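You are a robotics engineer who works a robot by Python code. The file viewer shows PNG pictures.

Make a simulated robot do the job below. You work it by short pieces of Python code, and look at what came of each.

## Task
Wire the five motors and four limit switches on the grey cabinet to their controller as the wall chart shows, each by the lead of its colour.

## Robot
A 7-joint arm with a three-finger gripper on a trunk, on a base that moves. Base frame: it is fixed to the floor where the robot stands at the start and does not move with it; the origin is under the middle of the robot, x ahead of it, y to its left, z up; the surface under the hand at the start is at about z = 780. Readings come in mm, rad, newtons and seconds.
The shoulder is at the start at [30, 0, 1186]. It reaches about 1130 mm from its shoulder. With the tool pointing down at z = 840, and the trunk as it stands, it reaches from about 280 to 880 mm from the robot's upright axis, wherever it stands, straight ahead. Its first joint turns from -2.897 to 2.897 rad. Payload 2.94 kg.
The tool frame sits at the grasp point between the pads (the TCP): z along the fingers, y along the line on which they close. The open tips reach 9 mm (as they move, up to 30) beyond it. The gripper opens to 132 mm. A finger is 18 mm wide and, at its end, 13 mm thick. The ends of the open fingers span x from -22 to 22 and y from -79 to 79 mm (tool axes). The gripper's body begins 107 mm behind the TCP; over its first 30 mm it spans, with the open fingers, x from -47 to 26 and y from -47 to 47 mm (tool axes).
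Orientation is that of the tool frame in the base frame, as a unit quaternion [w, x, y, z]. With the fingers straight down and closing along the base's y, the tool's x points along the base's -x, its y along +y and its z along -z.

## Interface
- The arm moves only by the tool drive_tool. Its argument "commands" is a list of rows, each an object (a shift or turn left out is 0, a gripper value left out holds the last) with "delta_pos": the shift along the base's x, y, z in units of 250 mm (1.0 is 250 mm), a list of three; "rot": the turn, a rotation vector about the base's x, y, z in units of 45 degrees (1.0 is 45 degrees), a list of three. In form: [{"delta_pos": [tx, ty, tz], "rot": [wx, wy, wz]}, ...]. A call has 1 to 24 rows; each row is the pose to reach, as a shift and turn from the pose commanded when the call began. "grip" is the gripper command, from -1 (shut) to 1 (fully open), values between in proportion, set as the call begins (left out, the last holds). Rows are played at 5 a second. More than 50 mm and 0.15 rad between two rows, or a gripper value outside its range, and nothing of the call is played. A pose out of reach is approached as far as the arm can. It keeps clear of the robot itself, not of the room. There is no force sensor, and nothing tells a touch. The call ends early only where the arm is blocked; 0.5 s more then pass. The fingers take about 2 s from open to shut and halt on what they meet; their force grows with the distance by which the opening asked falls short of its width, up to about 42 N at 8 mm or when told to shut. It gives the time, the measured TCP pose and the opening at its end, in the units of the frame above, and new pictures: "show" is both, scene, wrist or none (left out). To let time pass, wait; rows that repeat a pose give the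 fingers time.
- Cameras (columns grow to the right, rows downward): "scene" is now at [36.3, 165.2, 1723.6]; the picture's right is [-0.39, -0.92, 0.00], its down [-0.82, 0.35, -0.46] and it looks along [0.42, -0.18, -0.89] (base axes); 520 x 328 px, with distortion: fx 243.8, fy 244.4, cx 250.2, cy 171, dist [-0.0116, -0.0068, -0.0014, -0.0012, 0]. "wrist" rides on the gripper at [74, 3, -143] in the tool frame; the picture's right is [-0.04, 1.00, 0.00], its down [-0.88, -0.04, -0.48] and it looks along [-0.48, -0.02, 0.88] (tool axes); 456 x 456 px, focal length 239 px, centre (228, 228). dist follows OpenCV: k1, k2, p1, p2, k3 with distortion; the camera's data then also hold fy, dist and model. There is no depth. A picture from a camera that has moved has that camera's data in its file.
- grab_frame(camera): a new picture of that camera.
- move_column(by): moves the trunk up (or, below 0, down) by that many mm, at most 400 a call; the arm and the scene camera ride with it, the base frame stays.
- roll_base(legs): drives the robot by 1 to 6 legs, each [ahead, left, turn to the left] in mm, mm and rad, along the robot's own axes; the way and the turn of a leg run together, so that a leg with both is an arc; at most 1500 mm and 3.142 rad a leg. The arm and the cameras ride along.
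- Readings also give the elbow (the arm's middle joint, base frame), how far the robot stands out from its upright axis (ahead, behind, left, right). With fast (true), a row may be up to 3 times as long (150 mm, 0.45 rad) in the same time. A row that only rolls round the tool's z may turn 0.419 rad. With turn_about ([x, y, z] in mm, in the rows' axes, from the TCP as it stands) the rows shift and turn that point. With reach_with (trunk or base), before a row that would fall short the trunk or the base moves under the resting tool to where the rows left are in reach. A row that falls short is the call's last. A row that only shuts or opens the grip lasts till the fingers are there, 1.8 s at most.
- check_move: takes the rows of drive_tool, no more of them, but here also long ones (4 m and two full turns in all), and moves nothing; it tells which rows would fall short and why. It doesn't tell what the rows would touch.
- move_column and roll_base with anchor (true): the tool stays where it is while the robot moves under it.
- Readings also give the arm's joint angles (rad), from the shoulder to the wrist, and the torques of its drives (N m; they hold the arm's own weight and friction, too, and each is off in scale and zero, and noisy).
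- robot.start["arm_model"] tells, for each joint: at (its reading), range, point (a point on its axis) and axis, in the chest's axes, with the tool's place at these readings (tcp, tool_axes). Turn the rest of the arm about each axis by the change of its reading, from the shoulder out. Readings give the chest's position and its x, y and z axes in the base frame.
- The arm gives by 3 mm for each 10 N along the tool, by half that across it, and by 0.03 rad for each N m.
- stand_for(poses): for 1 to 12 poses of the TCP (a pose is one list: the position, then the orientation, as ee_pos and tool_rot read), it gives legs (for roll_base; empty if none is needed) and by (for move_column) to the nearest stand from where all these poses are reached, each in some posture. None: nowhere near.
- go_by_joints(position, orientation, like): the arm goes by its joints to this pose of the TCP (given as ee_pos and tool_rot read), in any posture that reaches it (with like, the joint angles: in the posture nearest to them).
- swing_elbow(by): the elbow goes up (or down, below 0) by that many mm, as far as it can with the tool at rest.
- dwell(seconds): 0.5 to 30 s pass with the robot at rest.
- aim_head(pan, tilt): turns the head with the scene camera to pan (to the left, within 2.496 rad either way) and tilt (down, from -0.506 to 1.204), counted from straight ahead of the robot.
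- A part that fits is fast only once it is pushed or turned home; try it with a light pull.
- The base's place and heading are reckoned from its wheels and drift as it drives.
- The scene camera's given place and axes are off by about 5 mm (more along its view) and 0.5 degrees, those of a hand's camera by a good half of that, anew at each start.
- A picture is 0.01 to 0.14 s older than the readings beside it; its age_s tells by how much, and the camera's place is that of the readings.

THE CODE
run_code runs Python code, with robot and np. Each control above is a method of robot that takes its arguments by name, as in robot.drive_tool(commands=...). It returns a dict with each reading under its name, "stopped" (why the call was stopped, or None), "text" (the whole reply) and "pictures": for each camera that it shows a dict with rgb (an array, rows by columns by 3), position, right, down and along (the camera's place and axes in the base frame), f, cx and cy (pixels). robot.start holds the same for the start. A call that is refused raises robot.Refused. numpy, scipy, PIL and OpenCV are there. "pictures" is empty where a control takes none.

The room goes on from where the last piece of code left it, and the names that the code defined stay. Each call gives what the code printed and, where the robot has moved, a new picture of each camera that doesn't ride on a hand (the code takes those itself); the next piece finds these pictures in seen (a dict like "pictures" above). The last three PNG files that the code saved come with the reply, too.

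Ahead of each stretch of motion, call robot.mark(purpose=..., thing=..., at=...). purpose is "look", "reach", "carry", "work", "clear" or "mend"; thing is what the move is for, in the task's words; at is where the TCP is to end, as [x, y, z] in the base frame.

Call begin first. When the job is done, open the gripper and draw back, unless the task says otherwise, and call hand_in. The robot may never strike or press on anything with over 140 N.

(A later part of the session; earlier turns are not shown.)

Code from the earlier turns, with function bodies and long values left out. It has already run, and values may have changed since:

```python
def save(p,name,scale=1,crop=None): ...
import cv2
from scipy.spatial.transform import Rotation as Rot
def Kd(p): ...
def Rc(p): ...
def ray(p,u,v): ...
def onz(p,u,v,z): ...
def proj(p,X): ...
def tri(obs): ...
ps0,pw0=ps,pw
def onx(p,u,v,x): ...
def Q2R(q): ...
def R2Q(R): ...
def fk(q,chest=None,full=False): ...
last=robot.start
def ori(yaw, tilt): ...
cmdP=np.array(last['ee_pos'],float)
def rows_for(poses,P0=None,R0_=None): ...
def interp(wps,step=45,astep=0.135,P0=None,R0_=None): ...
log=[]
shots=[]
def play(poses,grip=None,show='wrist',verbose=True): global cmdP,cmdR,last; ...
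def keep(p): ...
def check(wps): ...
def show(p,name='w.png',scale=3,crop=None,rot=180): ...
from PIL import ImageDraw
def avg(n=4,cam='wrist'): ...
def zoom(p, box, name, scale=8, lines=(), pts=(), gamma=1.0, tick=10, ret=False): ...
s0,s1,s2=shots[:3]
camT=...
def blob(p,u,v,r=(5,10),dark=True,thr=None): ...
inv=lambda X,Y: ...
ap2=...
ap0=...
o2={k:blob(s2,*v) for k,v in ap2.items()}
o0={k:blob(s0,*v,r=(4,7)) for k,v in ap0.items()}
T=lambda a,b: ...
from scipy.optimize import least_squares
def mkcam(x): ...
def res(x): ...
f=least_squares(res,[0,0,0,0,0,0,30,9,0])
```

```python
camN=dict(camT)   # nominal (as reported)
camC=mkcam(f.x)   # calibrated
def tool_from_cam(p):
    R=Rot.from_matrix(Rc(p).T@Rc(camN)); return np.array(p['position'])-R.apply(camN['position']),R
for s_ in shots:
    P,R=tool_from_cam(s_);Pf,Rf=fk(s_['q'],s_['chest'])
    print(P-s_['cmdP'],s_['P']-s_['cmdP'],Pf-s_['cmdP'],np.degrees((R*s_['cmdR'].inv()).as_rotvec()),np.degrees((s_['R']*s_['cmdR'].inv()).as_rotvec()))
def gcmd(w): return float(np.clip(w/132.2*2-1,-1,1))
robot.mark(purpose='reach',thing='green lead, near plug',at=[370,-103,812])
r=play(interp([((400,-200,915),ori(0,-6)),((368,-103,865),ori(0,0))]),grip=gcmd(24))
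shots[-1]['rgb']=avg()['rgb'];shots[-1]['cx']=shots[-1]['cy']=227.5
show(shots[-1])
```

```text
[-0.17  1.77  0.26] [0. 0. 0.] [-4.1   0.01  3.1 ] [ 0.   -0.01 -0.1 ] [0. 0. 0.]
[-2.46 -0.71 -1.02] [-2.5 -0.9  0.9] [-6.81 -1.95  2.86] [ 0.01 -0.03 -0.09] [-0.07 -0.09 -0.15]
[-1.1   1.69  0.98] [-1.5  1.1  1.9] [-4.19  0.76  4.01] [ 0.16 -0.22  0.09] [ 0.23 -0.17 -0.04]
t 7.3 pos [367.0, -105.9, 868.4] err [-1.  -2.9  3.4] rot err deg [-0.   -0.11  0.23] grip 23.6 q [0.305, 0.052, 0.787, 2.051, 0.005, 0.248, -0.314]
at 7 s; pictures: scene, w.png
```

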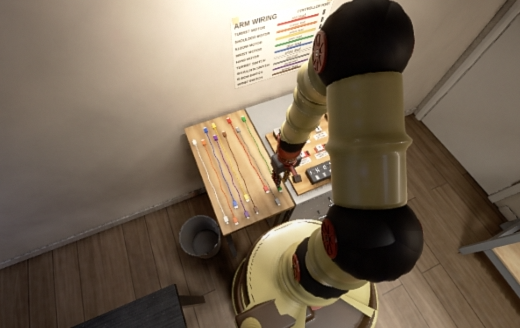

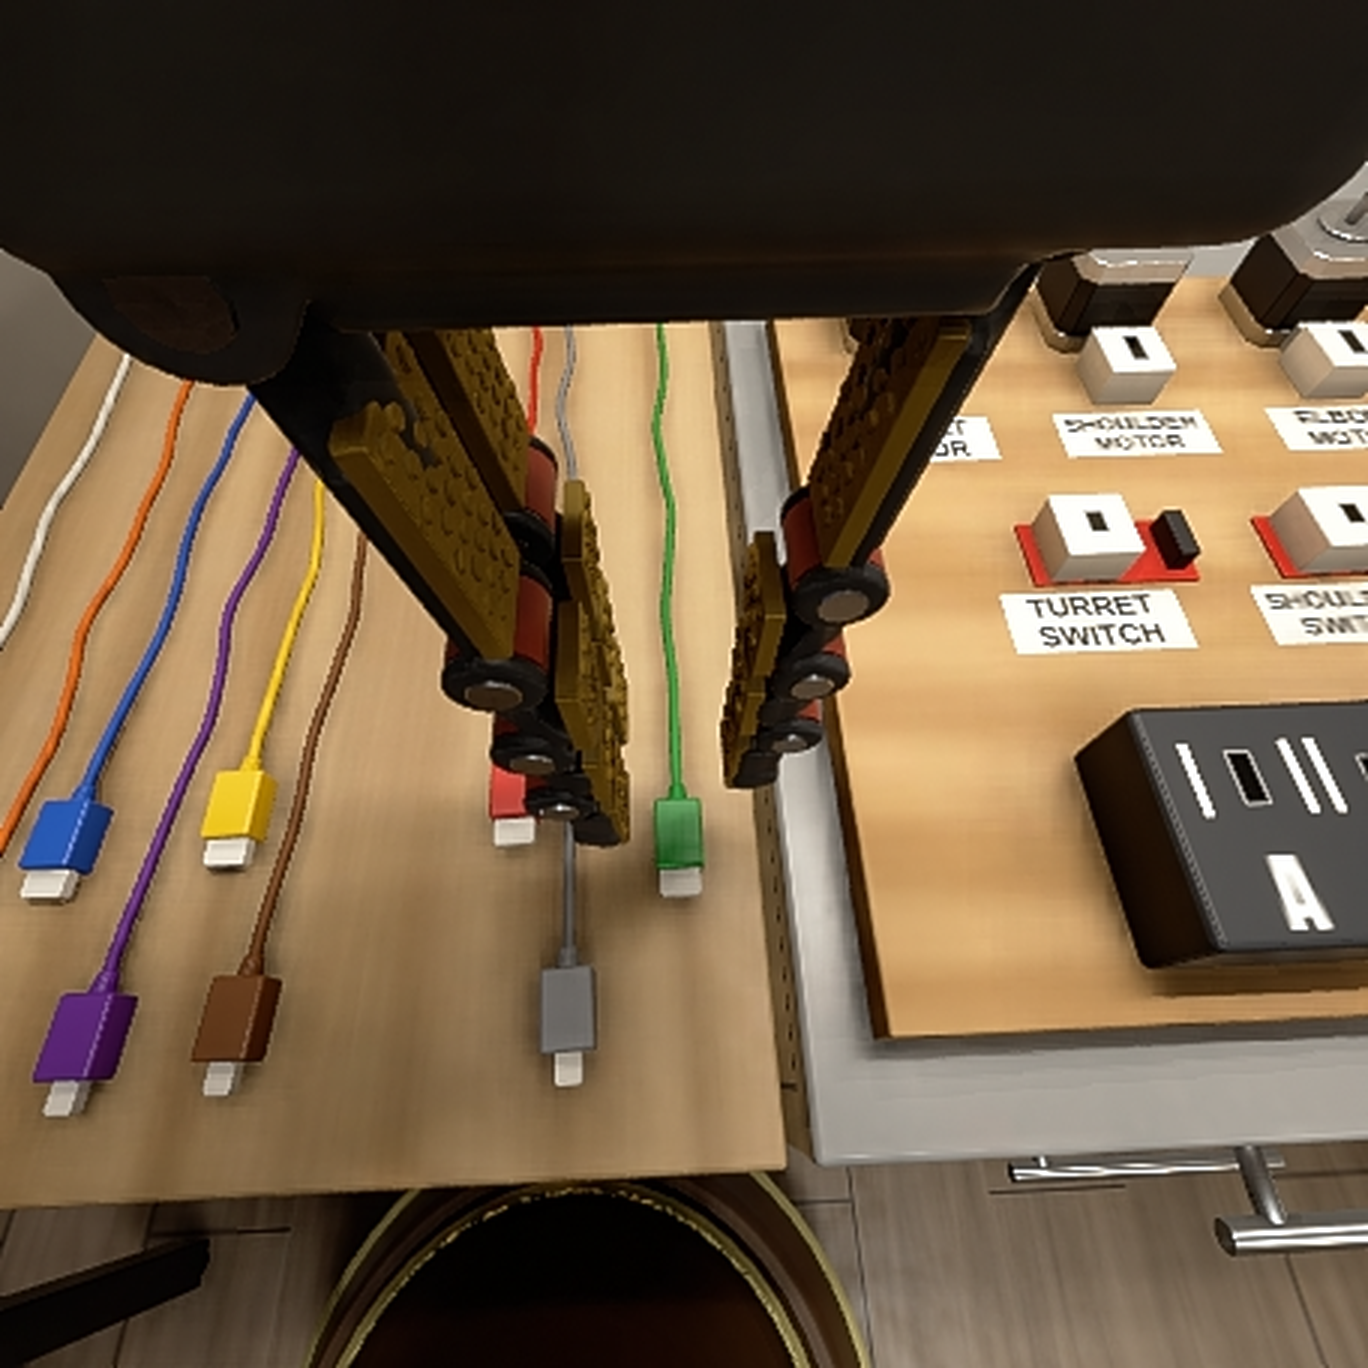

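```python
s3=shots[3]
P,R=tool_from_cam(s3);print(P-s3['cmdP'],fk(s3['q'],s3['chest'])[0]-s3['cmdP'])
zoom(s3,(205,85,305,215),'a.png',11)
zoom(s3,(345,75,456,215),'b.png',10)
zoom(s3,(0,120,130,360),'c.png',6)
```

```text
[-0.27 -0.56  4.56] [-3.59 -2.19  6.51]
at 7 s; pictures: a.png, b.png, c.png
```

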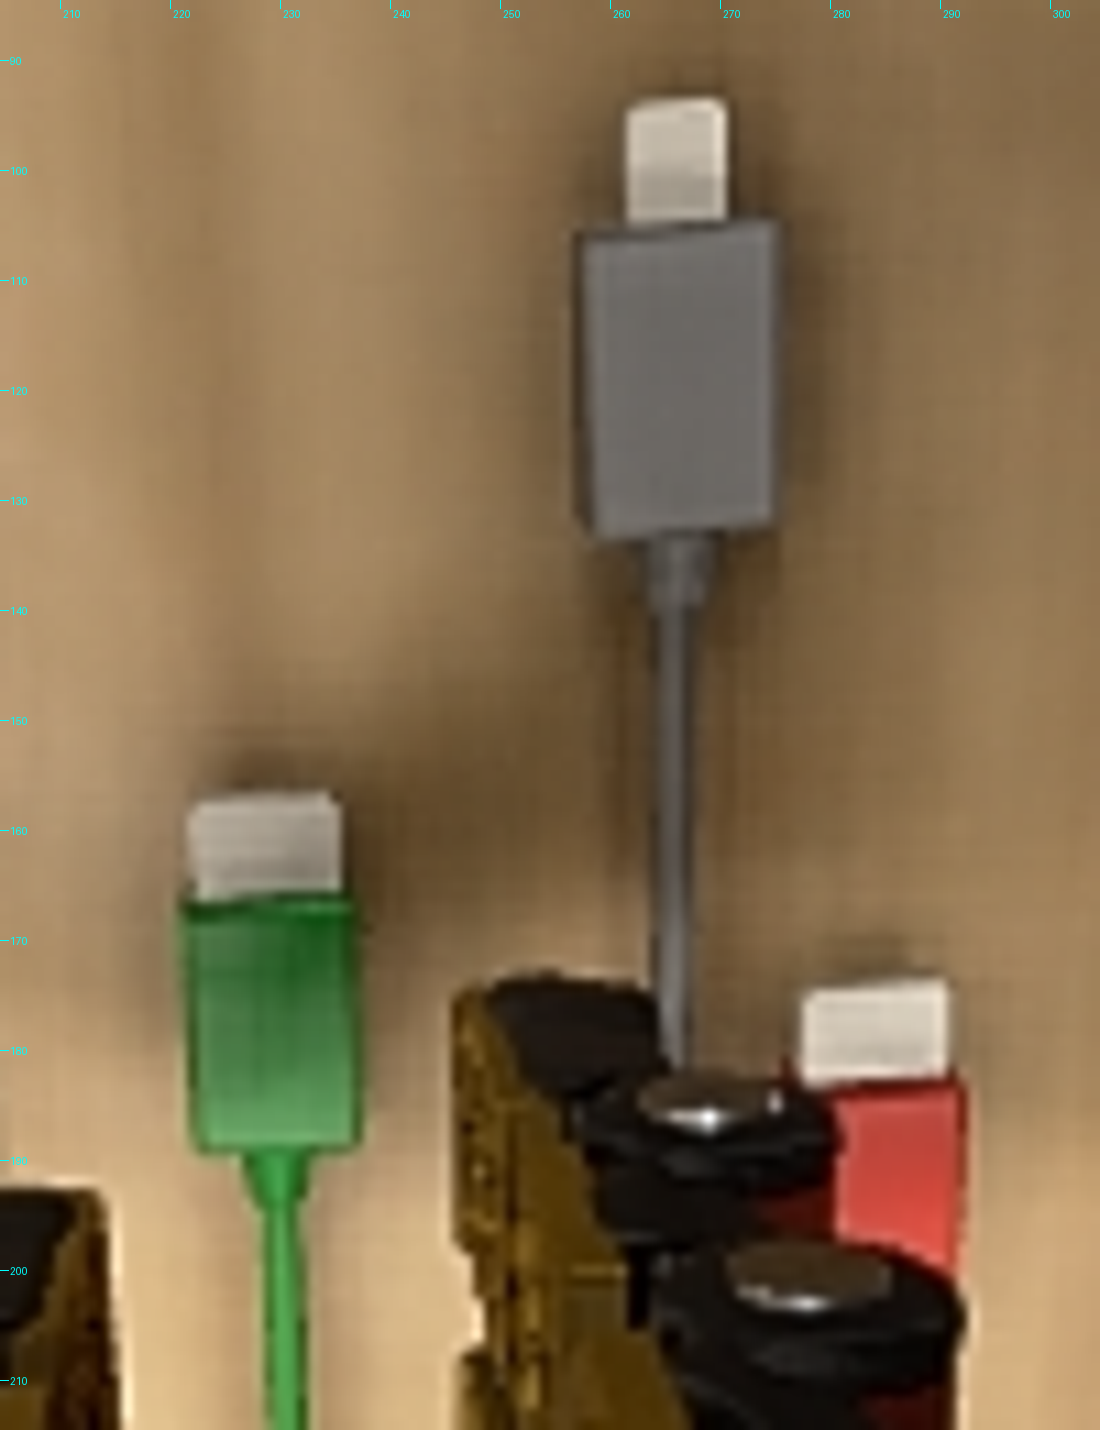

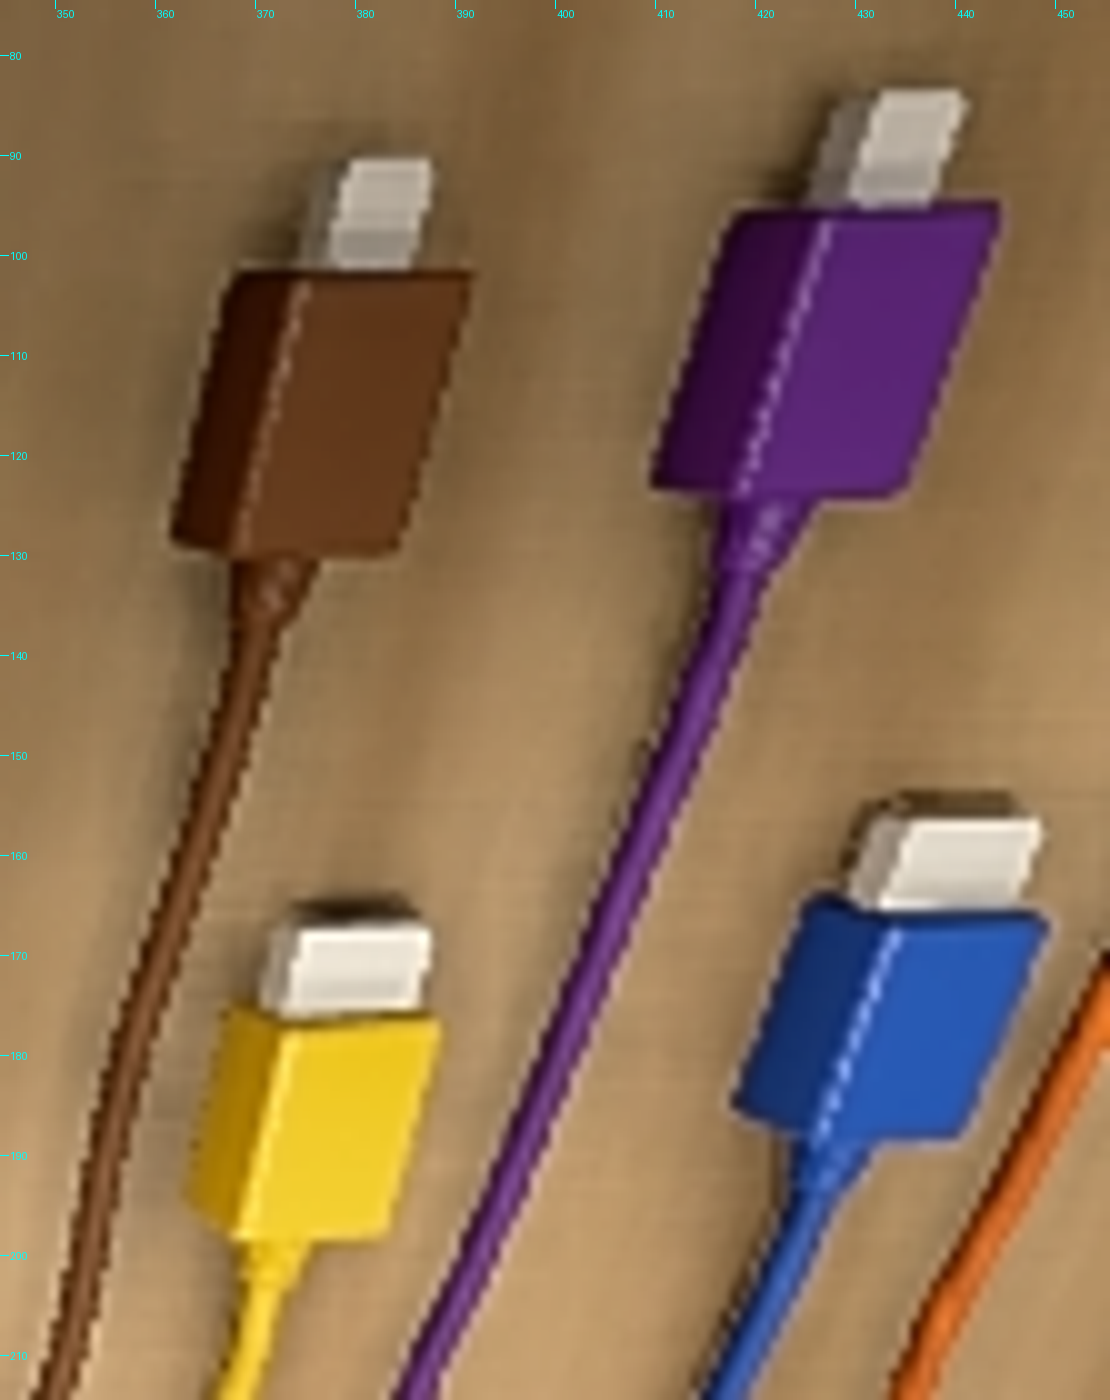

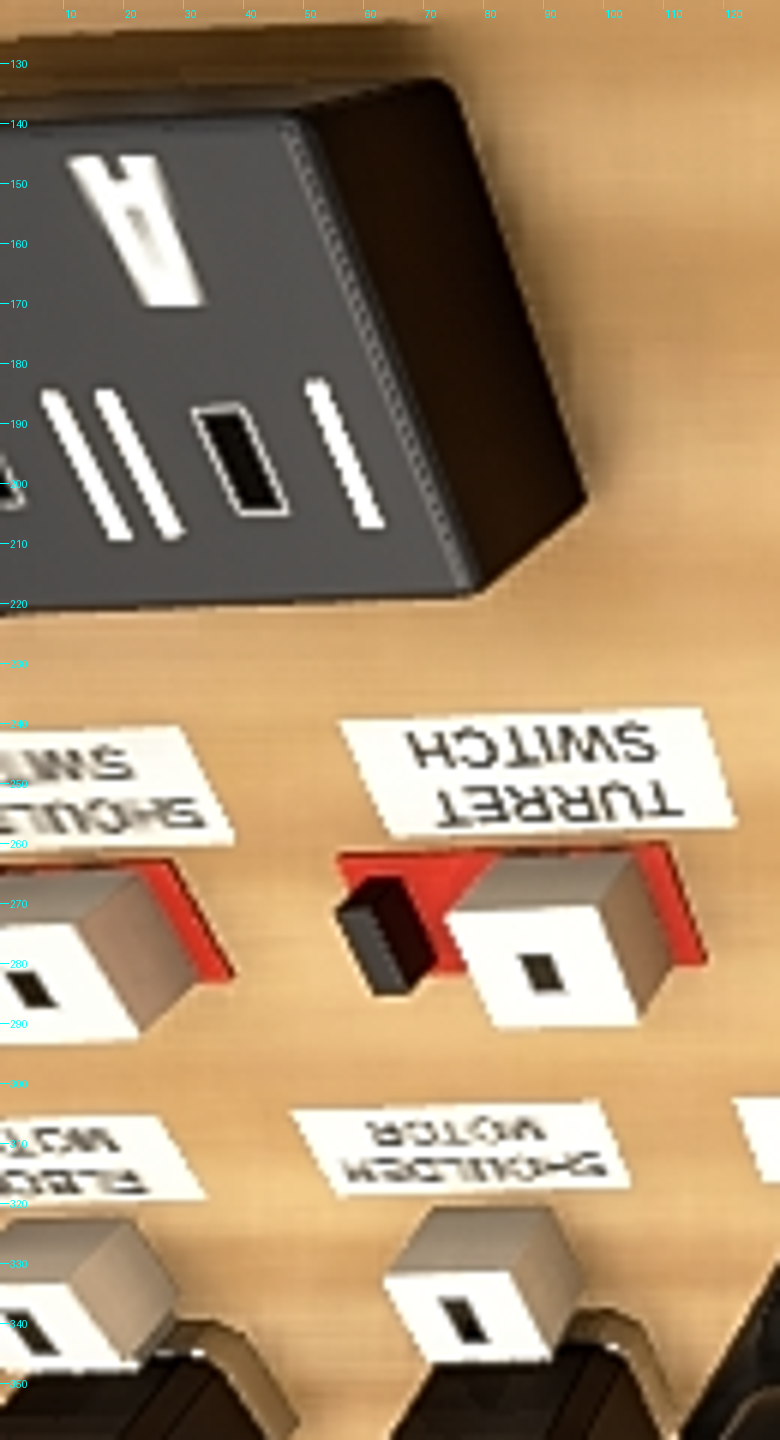

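```python
PORTS='AFBGCHDKE'
def sockxyz(k,b):
    x0,y0,z0,yaw,dxs,dxm,hb,hc=b[:8]
    if k in PORTS: L=(0,34*(4-PORTS.index(k)),hc)
    elif k[0]=='s': L=(dxs,135-90*(int(k[1])-1),hb)
    else: L=(dxm,180-90*(int(k[1])-1),hb)
    return b2w(L,b)
def b2w(L,b):
    L=np.array(L,float);c,s=np.cos(b[3]),np.sin(b[3])
    return np.stack([b[0]+c*L[...,0]-s*L[...,1],b[1]+s*L[...,0]+c*L[...,1],b[2]+L[...,2]],-1)
def labxyz(k,i,j,b):
    # i: 0 near,1 far ; j: +1 left,-1 right
    dxs,dxm=b[4:6];ls,lm,lh,lw=b[8:12]
    y=135-90*(int(k[1])-1) if k[0]=='s' else 180-90*(int(k[1])-1)
    return b2w(((dxs-ls if k[0]=='s' else dxm-lm)+(i-.5)*lh,y+j*lw/2,0),b)
o3={k:blob(s3,*v,r=r_) for k,v,r_ in [('s1',(90,281.5),(7,6)),('s2',(4.8,284.5),(4,6)),('m2',(76.8,339.5),(7,6))]}
o3['A']=np.mean([(31.3,187.3),(40,186.5),(47.3,205),(39,205.3)],0)
lab={0:[('m1',0,-1,(131.3,161.3)),('m1',0,1,(168.7,159.6)),('m1',1,1,(171.3,173.8)),('m1',1,-1,(134.8,175.8)),('s1',0,-1,(86.5,101.5)),('s1',0,1,(128.5,99.3)),('s1',1,1,(132.3,117.3)),('s1',1,-1,(91.5,119.5)),('s2',0,-1,(27,104.5)),('s2',0,1,(68.2,102.4)),('s2',1,1,(74,120)),('s2',1,-1,(34,122.3)),('m3',0,-1,(24.5,166.3)),('m3',1,1,(66.5,179))],
2:[('m1',0,-1,(394.5,229)),('m1',0,1,(449.3,226.6)),('m1',1,1,(446.4,247.2)),('m1',1,-1,(393.2,249.4)),('m2',0,1,(370.5,229.5)),('m2',1,1,(369.3,250.2)),('s3',1,-1,(198.5,179.6)),('s2',1,-1,(278.5,176.3)),
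 ('s4',0,-1,inv(1017,883)),('s4',0,1,inv(849,891)),('s4',1,1,inv(845,824)),('s4',1,-1,inv(1011,818)),('m5',0,-1,inv(1101,643)),('m5',0,1,inv(946,649)),('m5',1,1,inv(939,591)),('m5',1,-1,inv(1093,585)),('s1',0,1,inv(113,924)),('s1',0,-1,inv(286,916))],
3:[('s1',0,-1,(55.8,239.5)),('s1',0,1,(116.2,237.3)),('s1',1,1,(122.3,257.2)),('s1',1,-1,(64.5,258.8)),('s2',0,1,(29,240.5)),('s2',1,1,(38.7,260.2)),('m2',0,-1,(47.5,304.5)),('m2',0,1,(99,303)),('m2',1,1,(104.7,317.2)),('m2',1,-1,(55.5,318.7))]}
so={0:o0,2:o2,3:o3}
def toolpose(p):
    P,R=tool_from_cam(p)
    return (P+p['P'])/2,Rot.from_rotvec((p['R']*R.inv()).as_rotvec()/2)*R
def camof(P,R,c=None):
    c=camC if c is None else c
    A=R.apply(Rc(c));return dict(f=c['f'],cx=c['cx'],cy=c['cy'],position=P+R.apply(c['position']),right=A[0],down=A[1],along=A[2])
def plugpt(pl,a,w,h,zt):  # pl: x,y of rear-face centre, heading
    c,s=np.cos(pl[2]),np.sin(pl[2]);return np.array([pl[0]+c*a-s*w,pl[1]+s*a+c*w,zt+h])
# plug corners (name, shot, a(0 rear,1 front), w(+1 = plug's left), top?, uv); plugs head -x so plug's left = -y = small u
pc=[('green',3,1,1,1,(220.9,167)),('green',3,1,-1,1,(237,166.5)),('green',3,0,1,1,(222.2,189.4)),('green',3,0,-1,1,(237.3,188.8)),
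('green',0,1,1,1,(199.2,42.8)),('green',0,1,-1,1,(209.4,42.5)),('green',0,0,-1,1,(211.2,60.5)),('green',0,0,1,1,(201.1,61)),
('yellow',3,1,1,1,(373,176.7)),('yellow',3,1,-1,1,(388.6,176)),('yellow',3,0,1,1,(367.7,198.5)),('yellow',3,0,-1,1,(383,198)),('yellow',3,1,1,0,(367.7,174.5)),('yellow',3,0,1,0,(362.8,195.3)),
('yellow',0,1,-1,1,(312.2,49.8)),('yellow',0,0,-1,1,(310.7,68.3)),('yellow',0,0,1,1,(300.7,68.8)),('yellow',0,1,1,1,(302,50.7)),
('blue',3,1,1,1,(434,166.5)),('blue',3,1,-1,1,(449.8,165.8)),('blue',3,0,1,1,(425.7,189)),('blue',3,0,-1,1,(440.6,188)),('blue',3,1,1,0,(425.3,164.3)),('blue',3,0,1,0,(417.3,185.5)),
('blue',0,1,-1,1,(351.6,40.7)),('blue',0,0,-1,1,(348.6,59.8)),('blue',0,0,1,0,(335.6,61.3)),
('brown',3,1,1,1,(374.8,101.7)),('brown',3,1,-1,1,(391.8,101.4)),('brown',3,0,1,1,(367.7,130.3)),('brown',3,0,-1,1,(384.3,129.6)),('brown',3,1,1,0,(367.5,102)),('brown',3,0,1,0,(361,129)),
('purple',3,1,1,1,(427.3,95.4)),('purple',3,1,-1,1,(445,94.5)),('purple',3,0,1,1,(418,124.6)),('purple',3,0,-1,1,(435,124)),('purple',3,1,1,0,(417.6,95.7)),('purple',3,0,1,0,(409.2,123.3))]
names=['green','yellow','blue','brown','purple']
def unpack(x): return x[:9],x[9:21],x[21:39].reshape(3,6),x[39:43],x[43:].reshape(-1,3)
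def resBA(x):
    he,b,dp,(zt,L,W,H),pls=unpack(x);o=list(res(he));c=mkcam(he);cams={}
    for n,i in enumerate((0,2,3)):
        P,R=toolpose(shots[i]);cams[i]=camof(P+dp[n,:3],Rot.from_rotvec(dp[n,3:])*R,c)
        o+=list(dp[n,:3]/0.8)+list(dp[n,3:]/0.0015)
        for k,uv in so[i].items(): o+=list((proj(cams[i],sockxyz(k,b))[0]-uv)/0.2)
        for k,a,j,uv in lab[i]: o+=list((proj(cams[i],labxyz(k,a,j,b))[0]-uv)/0.5)
    for n,i,a,w,t,uv in pc: o+=list((proj(cams[i],plugpt(pls[names.index(n)],a*L,w*W/2,t*H,zt))[0]-uv)/0.4)
    return np.array(o)
x0=np.r_[f.x,[353.5,-385,802,0,100,190,18,34,29,29,24,62],np.zeros(18),[782,21,14,8],np.array([(370,-102,np.pi),(386,39,np.pi),(378,90,np.pi),(322,22,np.pi),(320,63,np.pi)]).ravel()]
F=least_squares(resBA,x0,x_scale='jac');he,B,dp,pd,pls=unpack(F.x)
print('he',he[:3],np.degrees(he[3:6]),he[6:]);print('board',B,np.degrees(B[3]));print(dp[:,:3],np.degrees(dp[:,3:]));print('zt,L,W,H',pd);print(pls);print('rms',np.sqrt(np.mean(F.fun**2)))
sd=np.sqrt(np.diag(np.linalg.inv(F.jac.T@F.jac)));print(sd[:3],sd[9:12],sd[39:43])
```

```text
he [-2.42 -2.13 -0.28] [-0.02 -0.02  0.04] [30.05  8.4   0.57]
board [ 356.98 -387.85  803.28    0.    100.01  189.98   17.97   34.     29.05   29.12   24.28   62.34] 0.12931448483509386
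[[-0.57 -0.3   0.57]
 [ 0.7  -0.16 -0.85]
 [-0.13  0.46  0.28]] [[-0.04  0.01 -0.  ]
 [ 0.09  0.02  0.05]
 [-0.01 -0.02 -0.08]]
zt,L,W,H [781.21  21.49  14.27  10.71]
[[ 372.94 -104.52    3.15]
 [ 388.11   37.65    3.16]
 [ 380.36   90.28    3.15]
 [ 325.18   22.14    3.12]
 [ 322.22   63.58    3.14]]
rms 0.5865264418578081
[0.41 0.28 0.96] [0.67 0.54 1.1 ] [1.36 0.13 0.15 0.27]
at 7 s; pictures: none, as the robot has not moved
```

```python
from scipy import ndimage as ni
camC=mkcam(he);ZT=781.2
for n,i in enumerate((0,2,3)):
    P,R=toolpose(shots[i]);shots[i]['Pv']=P+dp[n,:3];shots[i]['Rv']=Rot.from_rotvec(dp[n,3:])*R
def pj(c,X):
    Y=(np.asarray(X,float)-c['position'])@Rc(c).T
    return np.stack([c['cx']+c['f']*Y[...,0]/Y[...,2],c['cy']+c['f']*Y[...,1]/Y[...,2]],-1)
def camv(p): return camof(p['Pv'],p['Rv'])
def gray(p): return (p['rgb'].astype(np.float32)@np.array([.3,.4,.3],np.float32))
RES=0.5
def rect(img,c,C,hx,hy):
    gx,gy=np.meshgrid(np.arange(-hx,hx+1e-6,RES),np.arange(-hy,hy+1e-6,RES),indexing='ij')
    X=b2w(np.stack([C[0]+gx,C[1]+gy,C[2]+0*gx],-1),B);uv=pj(c,X).astype(np.float32)
    dep=((X-c['position'])@c['along']).min()
    ok=dep>20 and uv.min()>0 and uv.max()<455
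    return cv2.remap(img,uv[...,0],uv[...,1],cv2.INTER_CUBIC,borderMode=cv2.BORDER_REPLICATE),ok
PATCH={}
for i,k in enumerate(PORTS):
    y=34*(4-i);PATCH['p'+k]=((0,y,B[7]),13,16);PATCH['L'+k]=((-27,y,B[7]),11,9)
    if i<8: PATCH['g'+k]=((0,y-17,B[7]),13,8)
for k in ['s1','s2','s3','s4','m1','m2','m3','m4','m5']:
    y=135-90*(int(k[1])-1) if k[0]=='s' else 180-90*(int(k[1])-1);x=B[4] if k[0]=='s' else B[5]
    PATCH['b'+k]=((x,y,B[6]),11,10)
    PATCH['l'+k]=((x-30,y+17,0),14,18);PATCH['r'+k]=((x-30,y-17,0),14,18)
REF={}
def addref(p,keys):
    g=gray(p);c=camv(p)
    for k in keys:
        t,ok=rect(g,c,*PATCH[k])
        if ok: REF[k]=t
addref(s0,['bs2','bm3','lm3','rm3'])
addref(s2,[k for k in PATCH if k[0] in 'pLg']+['bs1','bs4','bm1','bm2','bm5']+[a+k for a in 'lr' for k in ['s1','s2','s3','s4','m1','m2','m5'] if a+k not in('ls3',)])
addref(s3,['ls1','rs1'])
def locate(p,verbose=True,thr=0.82,M=7):
    P0,R0_=toolpose(p);P,R=P0,R0_;g=gray(p)
    for it,m in enumerate((M,3)):
        c=camof(P,R);obs=[]
        for k,t in REF.items():
            C,hx,hy=PATCH[k]
            if not rect(g,c,C,hx,hy)[1]: continue
            a,_=rect(g,c,C,hx+m,hy+m)
            s=cv2.matchTemplate(ni.gaussian_filter(a,1),ni.gaussian_filter(t,1),cv2.TM_CCOEFF_NORMED);i,j=np.unravel_index(s.argmax(),s.shape)
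            if s[i,j]<thr or i in(0,s.shape[0]-1) or j in (0,s.shape[1]-1): continue
            sub=lambda l,c_,r_:0.5*(l-r_)/(l-2*c_+r_)
            di=i+sub(s[i-1,j],s[i,j],s[i+1,j]);dj=j+sub(s[i,j-1],s[i,j],s[i,j+1])
            obs.append((k,b2w(C,B),pj(c,b2w((C[0]+di*RES-m,C[1]+dj*RES-m,C[2]),B)),s[i,j]))
        if not obs: break
        X=np.array([o[1] for o in obs]);U=np.array([o[2] for o in obs]);sg=np.array([0.15+2.5*(1-o[3]) for o in obs])[:,None]
        def rs(x):
            e=(pj(camof(P0+x[:3],Rot.from_rotvec(x[3:])*R0_),X)-U)/sg
            if it==0: e=e/2
            n=np.linalg.norm(e,axis=1,keepdims=True)+1e-9;e=e*np.sqrt(4*np.log1p(n**2/4))/n
            return np.r_[e.ravel(),x[:3]/1.5,x[3:]/0.003]
        x_=np.r_[P-P0,(R*R0_.inv()).as_rotvec()]
        ff=least_squares(rs,x_,x_scale=[1,1,1,.004,.004,.004]);P,R=P0+ff.x[:3],Rot.from_rotvec(ff.x[3:])*R0_
    p['Pv'],p['Rv']=P,R
    if verbose:
        if obs:
            e=pj(camof(P,R),X)-U;sd=np.sqrt(np.diag(np.linalg.inv(ff.jac.T@ff.jac)))
            print('located n',len(obs),'med px %.2f'%np.median(np.linalg.norm(e,axis=1)),'P',P,'vs read',P-P0,np.degrees(ff.x[3:]),'sd',sd[:3],'vs cmd',P-p['cmdP'],np.degrees((R*p['cmdR'].inv()).as_rotvec()))
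        else: print('no board patches; P',P,'vs cmd',P-p['cmdP'])
    return obs
# ---- plug model: frame a (to tip), w, h ; origin at centre of rear face
PL,PW,PH=21.4,14.2,10.7;TL,TH=9.,4.5
def boxes(wide): return [(np.array([0,-PW/2,-PH/2]),np.array([PL,PW/2,PH/2])),(np.array([PL,-(6.2 if wide else 3.6),-TH/2]),np.array([PL+TL,(6.2 if wide else 3.6),TH/2]))]
def hit(o,X,lo,hi,eps=0.15):
    d=X-o;d=np.where(abs(d)<1e-9,1e-9,d);t1=(lo+eps-o)/d;t2=(hi-eps-o)/d
    tn=np.minimum(t1,t2).max(1);tf=np.maximum(t1,t2).min(1);return (tn<tf)&(tn<0.9995)&(tf>0)
def fingerboxes(w):
    o=[]
    for x0,x1,s in((4,22,1),(-22,-4,1),(-9,9,-1)):
        y=sorted([s*(w/2+.3),s*(w/2+17)]);o.append((np.array([x0-1,y[0],-60]),np.array([x1+1,y[1],30.5])))
    return o
def plug_samples(O,A,wide,grip,step=1.2):
    # O,A: plug origin and axes (columns) in the TOOL frame
    o=A.T@(camC['position']-O);bx=boxes(wide);pts=[];dirs=[];ids=[]
    for bi,(lo,hi) in enumerate(bx):
        for ax in range(3):
            r1,r2=[i for i in range(3) if i!=ax]
            for s1_ in(0,1):
                for s2_ in(0,1):
                    if bi==1 and ax!=0 and s1_==0: continue
                    q=np.zeros(3);q[r1]=(lo,hi)[s1_][r1];q[r2]=(lo,hi)[s2_][r2]
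                    v1=(o[r1]-q[r1])*(2*s1_-1)>0;v2=(o[r2]-q[r2])*(2*s2_-1)>0
                    if not(v1 or v2): continue
                    for t in np.arange(lo[ax]+1,hi[ax]-.9,step):
                        z=q.copy();z[ax]=t;pts.append(z);dirs.append(np.eye(3)[ax]);ids.append((bi,ax,s1_,s2_,int(v1 and v2)))
    pts=np.array(pts);dirs=np.array(dirs);ids=np.array(ids);ok=np.ones(len(pts),bool)
    for lo,hi in bx+[(np.array([-25,-3,-3.]),np.array([0,3,3.]))]: ok&=~hit(o,pts,lo,hi)
    ok&=~((pts[:,0]<.01)&(abs(pts[:,1])<3.5))
    for lo,hi in fingerboxes(grip): ok&=~hit(camC['position'],pts@A.T+O,lo,hi)
    return pts[ok],dirs[ok],ids[ok]
def fitplug(p,pose,x0,sig,wide,ranges=(3.5,2,1.2,1.2),grip=None,extra=None):
    img=np.sqrt(p['rgb'].astype(np.float32)/255);x=np.array(x0,float);x0=x.copy();grip=p['grip'] if grip is None else grip
    for rg in ranges:
        O,A=pose(x);pts,dirs,ids=plug_samples(O,A,wide,grip)
        uv=pj(camC,pts@A.T+O);t=pj(camC,(pts+dirs*.5)@A.T+O)-uv;ln=np.linalg.norm(t,axis=1);t/=ln[:,None];n=np.c_[-t[:,1],t[:,0]]
        s=np.arange(-rg-.5,rg+.51,.1);q=(uv[:,None]+s[None,:,None]*n[:,None]).astype(np.float32)
        v=cv2.remap(img,q[...,0],q[...,1],cv2.INTER_CUBIC)
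        g=np.linalg.norm(v[:,10:]-v[:,:-10],axis=2);ss=s[5:-5];j=(g*np.exp(-.5*(ss/(rg*1.1))**2)).argmax(1)
        for _ in range(12):
            ar=np.arange(len(j));jl=np.clip(j-1,0,len(ss)-1);jr=np.clip(j+1,0,len(ss)-1)
            j=np.where(g[ar,jr]>g[ar,j],jr,np.where(g[ar,jl]>g[ar,j],jl,j))
        gm=g[np.arange(len(j)),j];w=np.clip(gm/0.15,0,1)*(j>0)*(j<len(ss)-1)*(gm>0.03)*np.clip(ln/0.35,0,1)*np.where(ids[:,4]==1,.7,1)
        tgt=uv+ss[j][:,None]*n
        def rs(y):
            O,A=pose(y);e=((pj(camC,pts@A.T+O)-tgt)*n).sum(1)/(0.35*max(1,rg/1.5))
            e=np.sign(e)*np.sqrt(2*np.log1p(e**2/2))*w*0.6
            return np.r_[e,(y-x0)/sig,extra(y) if extra else []]
        ff=least_squares(rs,x,x_scale=sig);x=ff.x
    O,A=pose(x);e=((pj(camC,pts@A.T+O)-tgt)*n).sum(1)
    sd=np.sqrt(np.diag(np.linalg.inv(ff.jac.T@ff.jac)))
    return dict(x=x,sd=sd,O=O,A=A,pts=pts,tgt=tgt[w>0.2],rms=np.median(abs(e[w>0.2])),n=int((w>0.2).sum()),wide=wide)
def drawfit(p,ft,name='a.png',half=40,scale=12,extra=(),ret=False,gamma=0.8):
    uv=pj(camC,ft['pts']@ft['A'].T+ft['O']);c=pj(camC,ft['A']@np.array([15,0,0])+ft['O'])
    x0,y0=int(c[0]-half),int(c[1]-half)
    im=zoom(p,(x0,y0,x0+2*half,y0+2*half),name,scale,lines=extra,ret=True,gamma=gamma);d=ImageDraw.Draw(im)
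    for u,v in uv: X,Y=(u-x0+.5)*scale,(v-y0+.5)*scale;d.ellipse([X-1.5,Y-1.5,X+1.5,Y+1.5],fill=(0,255,255))
    if ret: return im
    im.save(name)
def lying(p,z):
    P,R=p['Pv'],p['Rv'];Rm=R.as_matrix()
    def pose(x):
        A=Rot.from_euler('z',x[2]).as_matrix();zz=z+(x[3] if len(x)>3 else 0)
        return Rm.T@(np.array([x[0],x[1],zz+PH/2])-P),Rm.T@A
    return pose
for i in (2,3): print([(o[0]) for o in locate(dict(shots[i]))])
ft=fitplug(s3,lying(s3,ZT),[373,-104.5,np.pi],np.array([3,3,.1]),True);print(ft['x'],ft['sd'],ft['rms'],ft['n']);drawfit(s3,ft,half=30)
ft2=fitplug(s3,lying(s3,ZT),[325,22,3.12],np.array([3,3,.1]),False);print(ft2['x'],ft2['sd'],ft2['rms'],ft2['n']);drawfit(s3,ft2,'b.png',half=30)
```

```text
located n 44 med px 0.00 P [ 469.4  -428.77  920.6 ] vs read [ 0.7  -0.16 -0.84] [0.09 0.02 0.04] sd [0.08 0.07 0.06] vs cmd [-0.6   1.23  0.6 ] [ 0.28 -0.17  0.07]
['pA', 'LA', 'gA', 'pF', 'LF', 'gF', 'pB', 'LB', 'gB', 'pG', 'LG', 'gG', 'pC', 'LC', 'gC', 'pH', 'LH', 'gH', 'pD', 'LD', 'gD', 'pK', 'LK', 'gK', 'pE', 'LE', 'bs1', 'bs4', 'bm1', 'bm2', 'bm5', 'ls1', 'ls2', 'ls4', 'lm1', 'lm2', 'lm5', 'rs1', 'rs2', 'rs3', 'rs4', 'rm1', 'rm2', 'rm5']
located n 8 med px 0.15 P [ 366.9  -104.44  869.6 ] vs read [-0.46  0.3   0.62] [ 0.04  0.02 -0.01] sd [0.22 0.38 0.5 ] vs cmd [-1.1  -1.44  4.6 ] [ 0.02 -0.03  0.2 ]
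['pA', 'LA', 'gA', 'bs1', 'bm2', 'ls1', 'lm2', 'rs1']
[ 373.74 -105.3     3.12] [0.17 0.18 0.01] 0.2940001676905843 96
[325.08  22.02   3.11] [0.08 0.14 0.01] 0.19318789021181837 122
at 7 s; pictures: a.png, b.png
```

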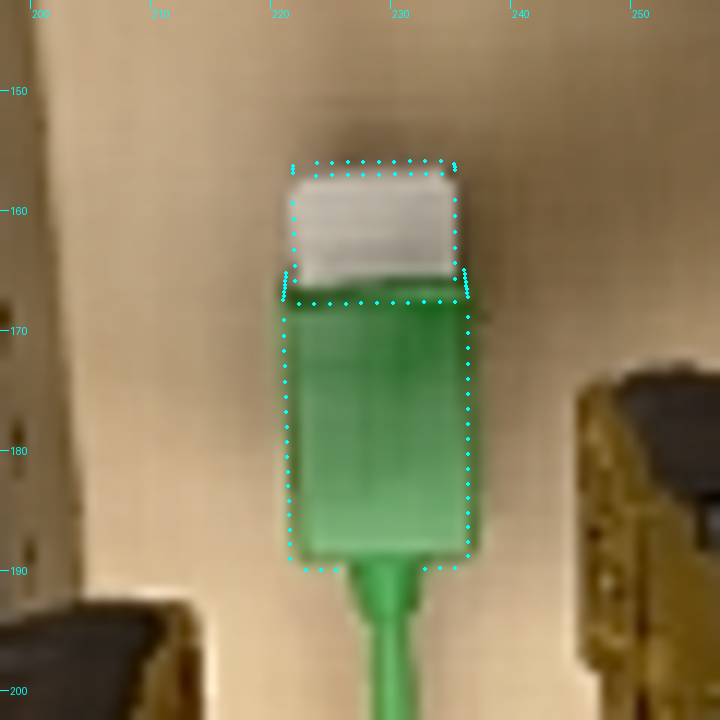

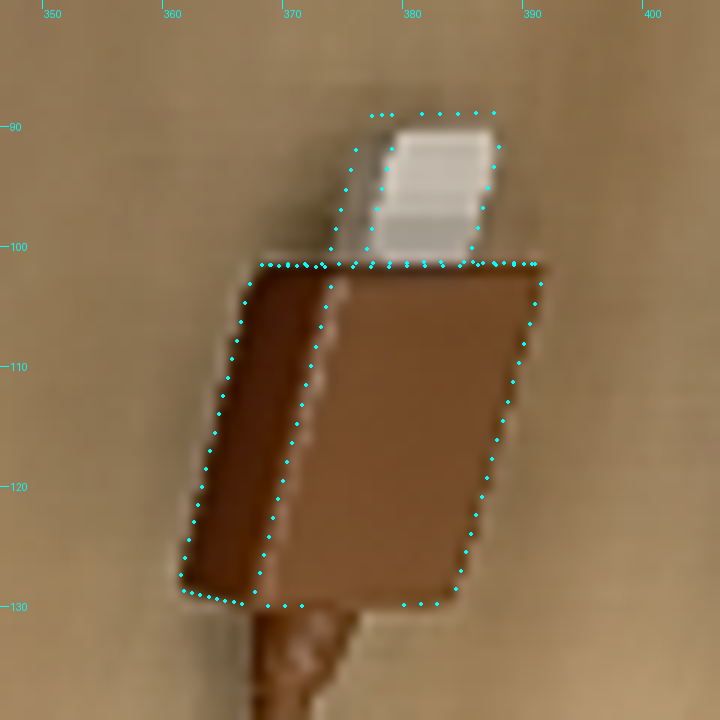

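```python
TL=8.
def boxes(wide): return [(np.array([0,-PW/2,-PH/2]),np.array([PL,PW/2,PH/2])),(np.array([PL,-(6.1 if wide else 3.5),-TH/2]),np.array([PL+TL,(6.1 if wide else 3.5),TH/2]))]
ft=fitplug(s3,lying(s3,ZT),[373,-104.5,np.pi],np.array([3,3,.1]),True);print(ft['x'],np.degrees(ft['x'][2]),ft['rms'])
def snap(loc=True,n=3):
    p=avg(n);p=keep(p);p['cx']=p['cy']=227.5
    if loc: locate(p)
    return p
def go(wps,grip=None,step=45,astep=0.135,hold=0):
    ps_=interp(wps,step,astep);ps_+=[ps_[-1]]*hold
    return play(ps_,grip=grip,show=None)
off=s3['Pv']-s3['cmdP']
tgt=np.array([ft['x'][0]-0.3,ft['x'][1],ZT+30+2.5])
Rg=ori(np.degrees(ft['x'][2])-180,0)
go([(tgt-off+[0,0,15],Rg),(tgt-off,Rg)],step=25)
p=snap()
ft=fitplug(p,lying(p,ZT),np.r_[ft['x'],0],np.array([2,2,.05,2]),True);print(ft['x'],ft['sd'],ft['O'],ft['rms']);drawfit(p,ft,half=45,scale=10)
```

```text
[ 373.31 -105.35    3.11] 178.21224382178337 0.2697858016946739
t 8.4 pos [371.7, -102.6, 811.8] err [-2.08  1.48  2.36] rot err deg [0.12 0.11 0.3 ] grip 23.6 q [0.293, 0.182, 0.857, 1.96, 0.0, 0.14, -0.265]
located n 4 med px 0.10 P [ 372.25 -103.17  810.82] vs read [ 0.34 -0.47 -1.23] [ 0.04  0.02 -0.07] sd [0.62 0.59 0.68] vs cmd [-1.53  0.91  1.38] [0.13 0.15 0.18]
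[ 371.76 -104.77    3.15    1.65] [0.37 0.15 0.01 0.99] [ 0.38 -1.66 22.62] 0.23936169808419655
at 8 s; pictures: scene, a.png
```

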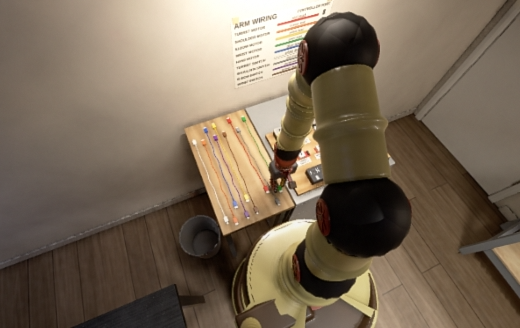

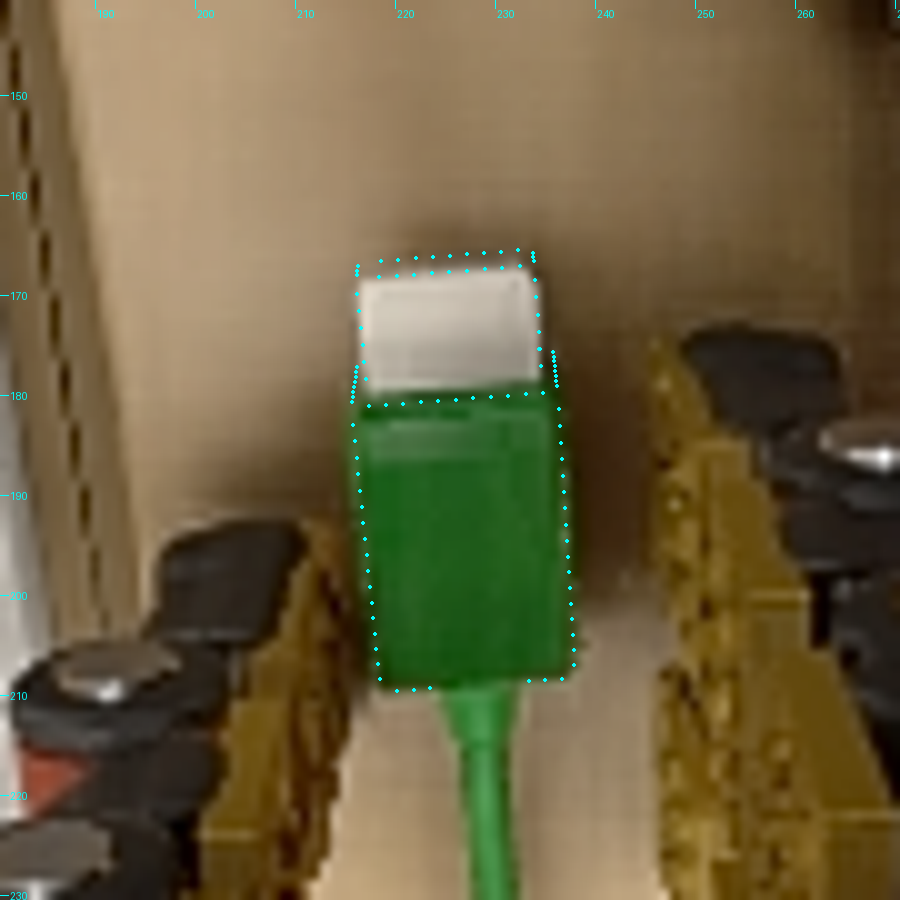

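```python
print([l['joint torques'] for l in log[-2:]])
go([(cmdP+[0,-1.5,0.6],ori(-0.3,0))],grip=gcmd(10.5),hold=5)
print(last['joint torques'])
p=snap()
def inhand(x):
    # x: origin x,y,z in the tool frame; alpha (angle from tool z toward +x); roll about a; yaw about h
    al=x[3];A=np.array([[np.sin(al),0,np.cos(al)],[0,-1,0],[np.cos(al),0,-np.sin(al)]]).T
    A=np.c_[A[:,0],np.cross(A[:,2],A[:,0]),A[:,2]]
    return np.array(x[:3]),A@Rot.from_rotvec([x[4],0,x[5]]).as_matrix()
fh=fitplug(p,inhand,[0.4,0,24.5,np.pi/2,0,0],np.array([2,1,2,.03,.02,.03]),True,grip=14.2);print(fh['x'],fh['sd'],fh['rms']);drawfit(p,fh,half=45,scale=10)
```

```text
[[-0.65, -17.35, -17.41, -4.04, -0.04, 0.29, 0.1], [-1.04, -19.92, -16.7, -2.96, 0.07, 0.16, -0.11]]
t 10.0 pos [370.9, -104.7, 810.2] err [-2.88  0.88  0.16] rot err deg [-0.11  0.23 -0.16] grip 15.2 q [0.298, 0.182, 0.855, 1.96, -0.009, 0.145, -0.283]
[-1.42, -19.57, -16.74, -3.35, 0.03, 0.08, -0.07]
located n 4 med px 0.06 P [ 372.39 -105.24  811.83] vs read [ 0.4  -0.92  0.96] [-0.03 -0.06 -0.05] sd [0.61 0.56 0.68] vs cmd [-1.38  0.34  1.79] [-0.08  0.2  -0.16]
[ 0.14  0.04 23.49  1.54  0.    0.01] [0.43 0.19 1.01 0.03 0.02 0.01] 0.37901893113298674
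at 10 s; pictures: scene, a.png
```

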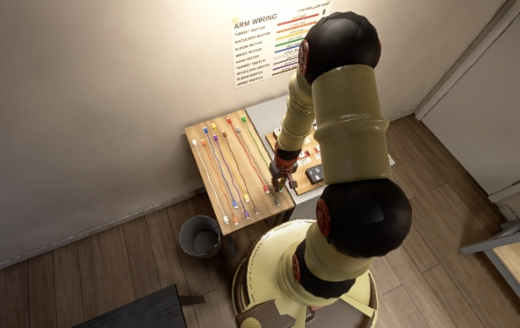

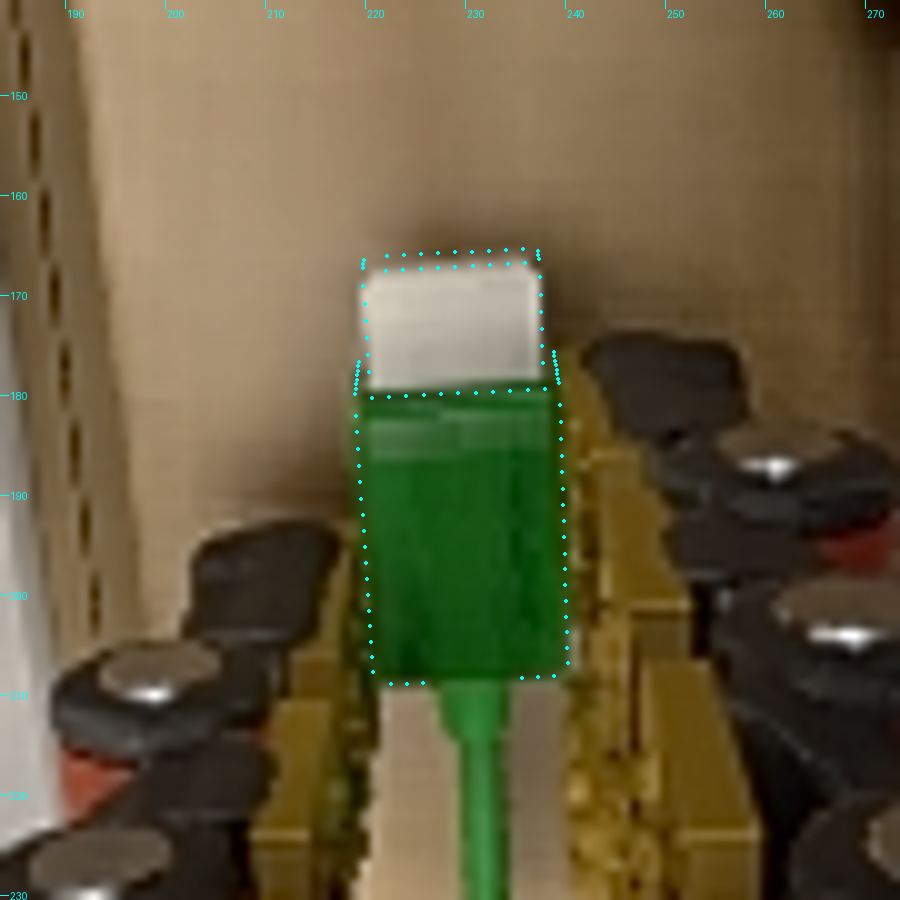

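```python
RB=0.7
def plug_samples(O,A,wide,grip,step=1.2):
    o=A.T@(camC['position']-O);bx=boxes(wide);pts=[];dirs=[];ids=[];raw=[]
    for bi,(lo,hi) in enumerate(bx):
        rr=RB if bi==0 else 0.3
        for ax in range(3):
            r1,r2=[i for i in range(3) if i!=ax]
            for s1_ in(0,1):
                for s2_ in(0,1):
                    if bi==1 and ax!=0 and s1_==0: continue
                    q=np.zeros(3);q[r1]=(lo,hi)[s1_][r1];q[r2]=(lo,hi)[s2_][r2]
                    v1=(o[r1]-q[r1])*(2*s1_-1)>0;v2=(o[r2]-q[r2])*(2*s2_-1)>0
                    if not(v1 or v2): continue
                    dg=np.zeros(3);dg[r1]=2*s1_-1;dg[r2]=2*s2_-1
                    if v1 and v2: nn=dg/np.sqrt(2)
                    else:
                        nn=np.cross(np.eye(3)[ax],o-q);nn/=np.linalg.norm(nn);nn*=np.sign(nn@dg)
                    for t in np.arange(lo[ax]+1.2,hi[ax]-1.1,step):
                        z=q.copy();z[ax]=t;raw.append(z);pts.append(z-rr*dg+rr*nn);dirs.append(np.eye(3)[ax]);ids.append((bi,ax,s1_,s2_,int(v1 and v2)))
    pts=np.array(pts);raw=np.array(raw);dirs=np.array(dirs);ids=np.array(ids);ok=np.ones(len(pts),bool)
    for lo,hi in bx+[(np.array([-25,-3,-3.]),np.array([0,3,3.]))]: ok&=~hit(o,raw,lo,hi)
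    ok&=~((raw[:,0]<.01)&(abs(raw[:,1])<3.5))
    for lo,hi in fingerboxes(grip): ok&=~hit(camC['position'],raw@A.T+O,lo,hi)
    return pts[ok],dirs[ok],ids[ok]
init={'yellow':(388.1,37.6,3.16,True),'blue':(380.4,90.3,3.15,True),'brown':(325.2,22.1,3.12,False),'purple':(322.2,63.6,3.14,False),'green':(373,-105,3.14,True)}
for dims in [(21.4,14.2,10.7,8),(22,15,11,8),(22,15,12,8),(22,14.5,11,8),(21.5,15,11,8),(22,15,10.5,8),(22,15,11,7.5)]:
    PL,PW,PH,TL=dims;o=[]
    for n,v in init.items():
        g=fitplug(s3,lying(s3,ZT),list(v[:3])+[0],np.array([3,3,.1,3]),v[3]);o.append((round(g['rms'],2),round(g['x'][3],1)))
    g=fitplug(shots[4],lying(shots[4],ZT),[373,-105,3.14,0],np.array([3,3,.1,3]),True);o.append((round(g['rms'],2),round(g['x'][3],1)))
    print(dims,np.array(o).T.tolist())
PL,PW,PH,TL=22,15,11,8
c=camv(s3)
zoom(s3,(100,40,260,260),'a.png',6,lines=[pj(c,b2w([(-55,230,0),(100,230,0)],B)),pj(c,b2w([(-55,230,0),(-55,100,0)],B)),pj(c,b2w([(-55,230,-22),(100,230,-22)],B))])
check([((380,-120,870),ori(30,10)),((420,-150,840),ori(90,48)),((420,-155,850),ori(90,20))])
```

```text
(21.4, 14.2, 10.7, 8) [[0.41, 0.3, 0.22, 0.23, 0.25, 0.33], [2.1, 2.7, 4.1, 3.8, 2.3, 0.4]]
(22, 15, 11, 8) [[0.3, 0.2, 0.19, 0.2, 0.25, 0.24], [-1.6, -1.8, -1.3, -1.0, 0.1, 1.1]]
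(22, 15, 12, 8) [[0.37, 0.38, 0.21, 0.29, 0.28, 0.26], [-4.1, -5.3, -3.5, -4.2, -0.6, -0.1]]
(22, 14.5, 11, 8) [[0.36, 0.2, 0.21, 0.2, 0.41, 0.39], [-0.3, 0.3, 0.5, 1.2, 1.3, 1.4]]
(21.5, 15, 11, 8) [[0.27, 0.22, 0.12, 0.2, 0.2, 0.32], [-0.9, -1.1, 0.6, 0.2, 1.4, -0.8]]
(22, 15, 10.5, 8) [[0.24, 0.22, 0.2, 0.2, 0.25, 0.24], [-0.6, 0.1, -0.0, 0.6, 0.6, 1.7]]
(22, 15, 11, 7.5) [[0.29, 0.22, 0.2, 0.2, 0.2, 0.34], [-1.0, -1.2, -0.6, -0.6, 1.5, -0.6]]
every row is in reach
at 10 s; pictures: scene, a.png
```

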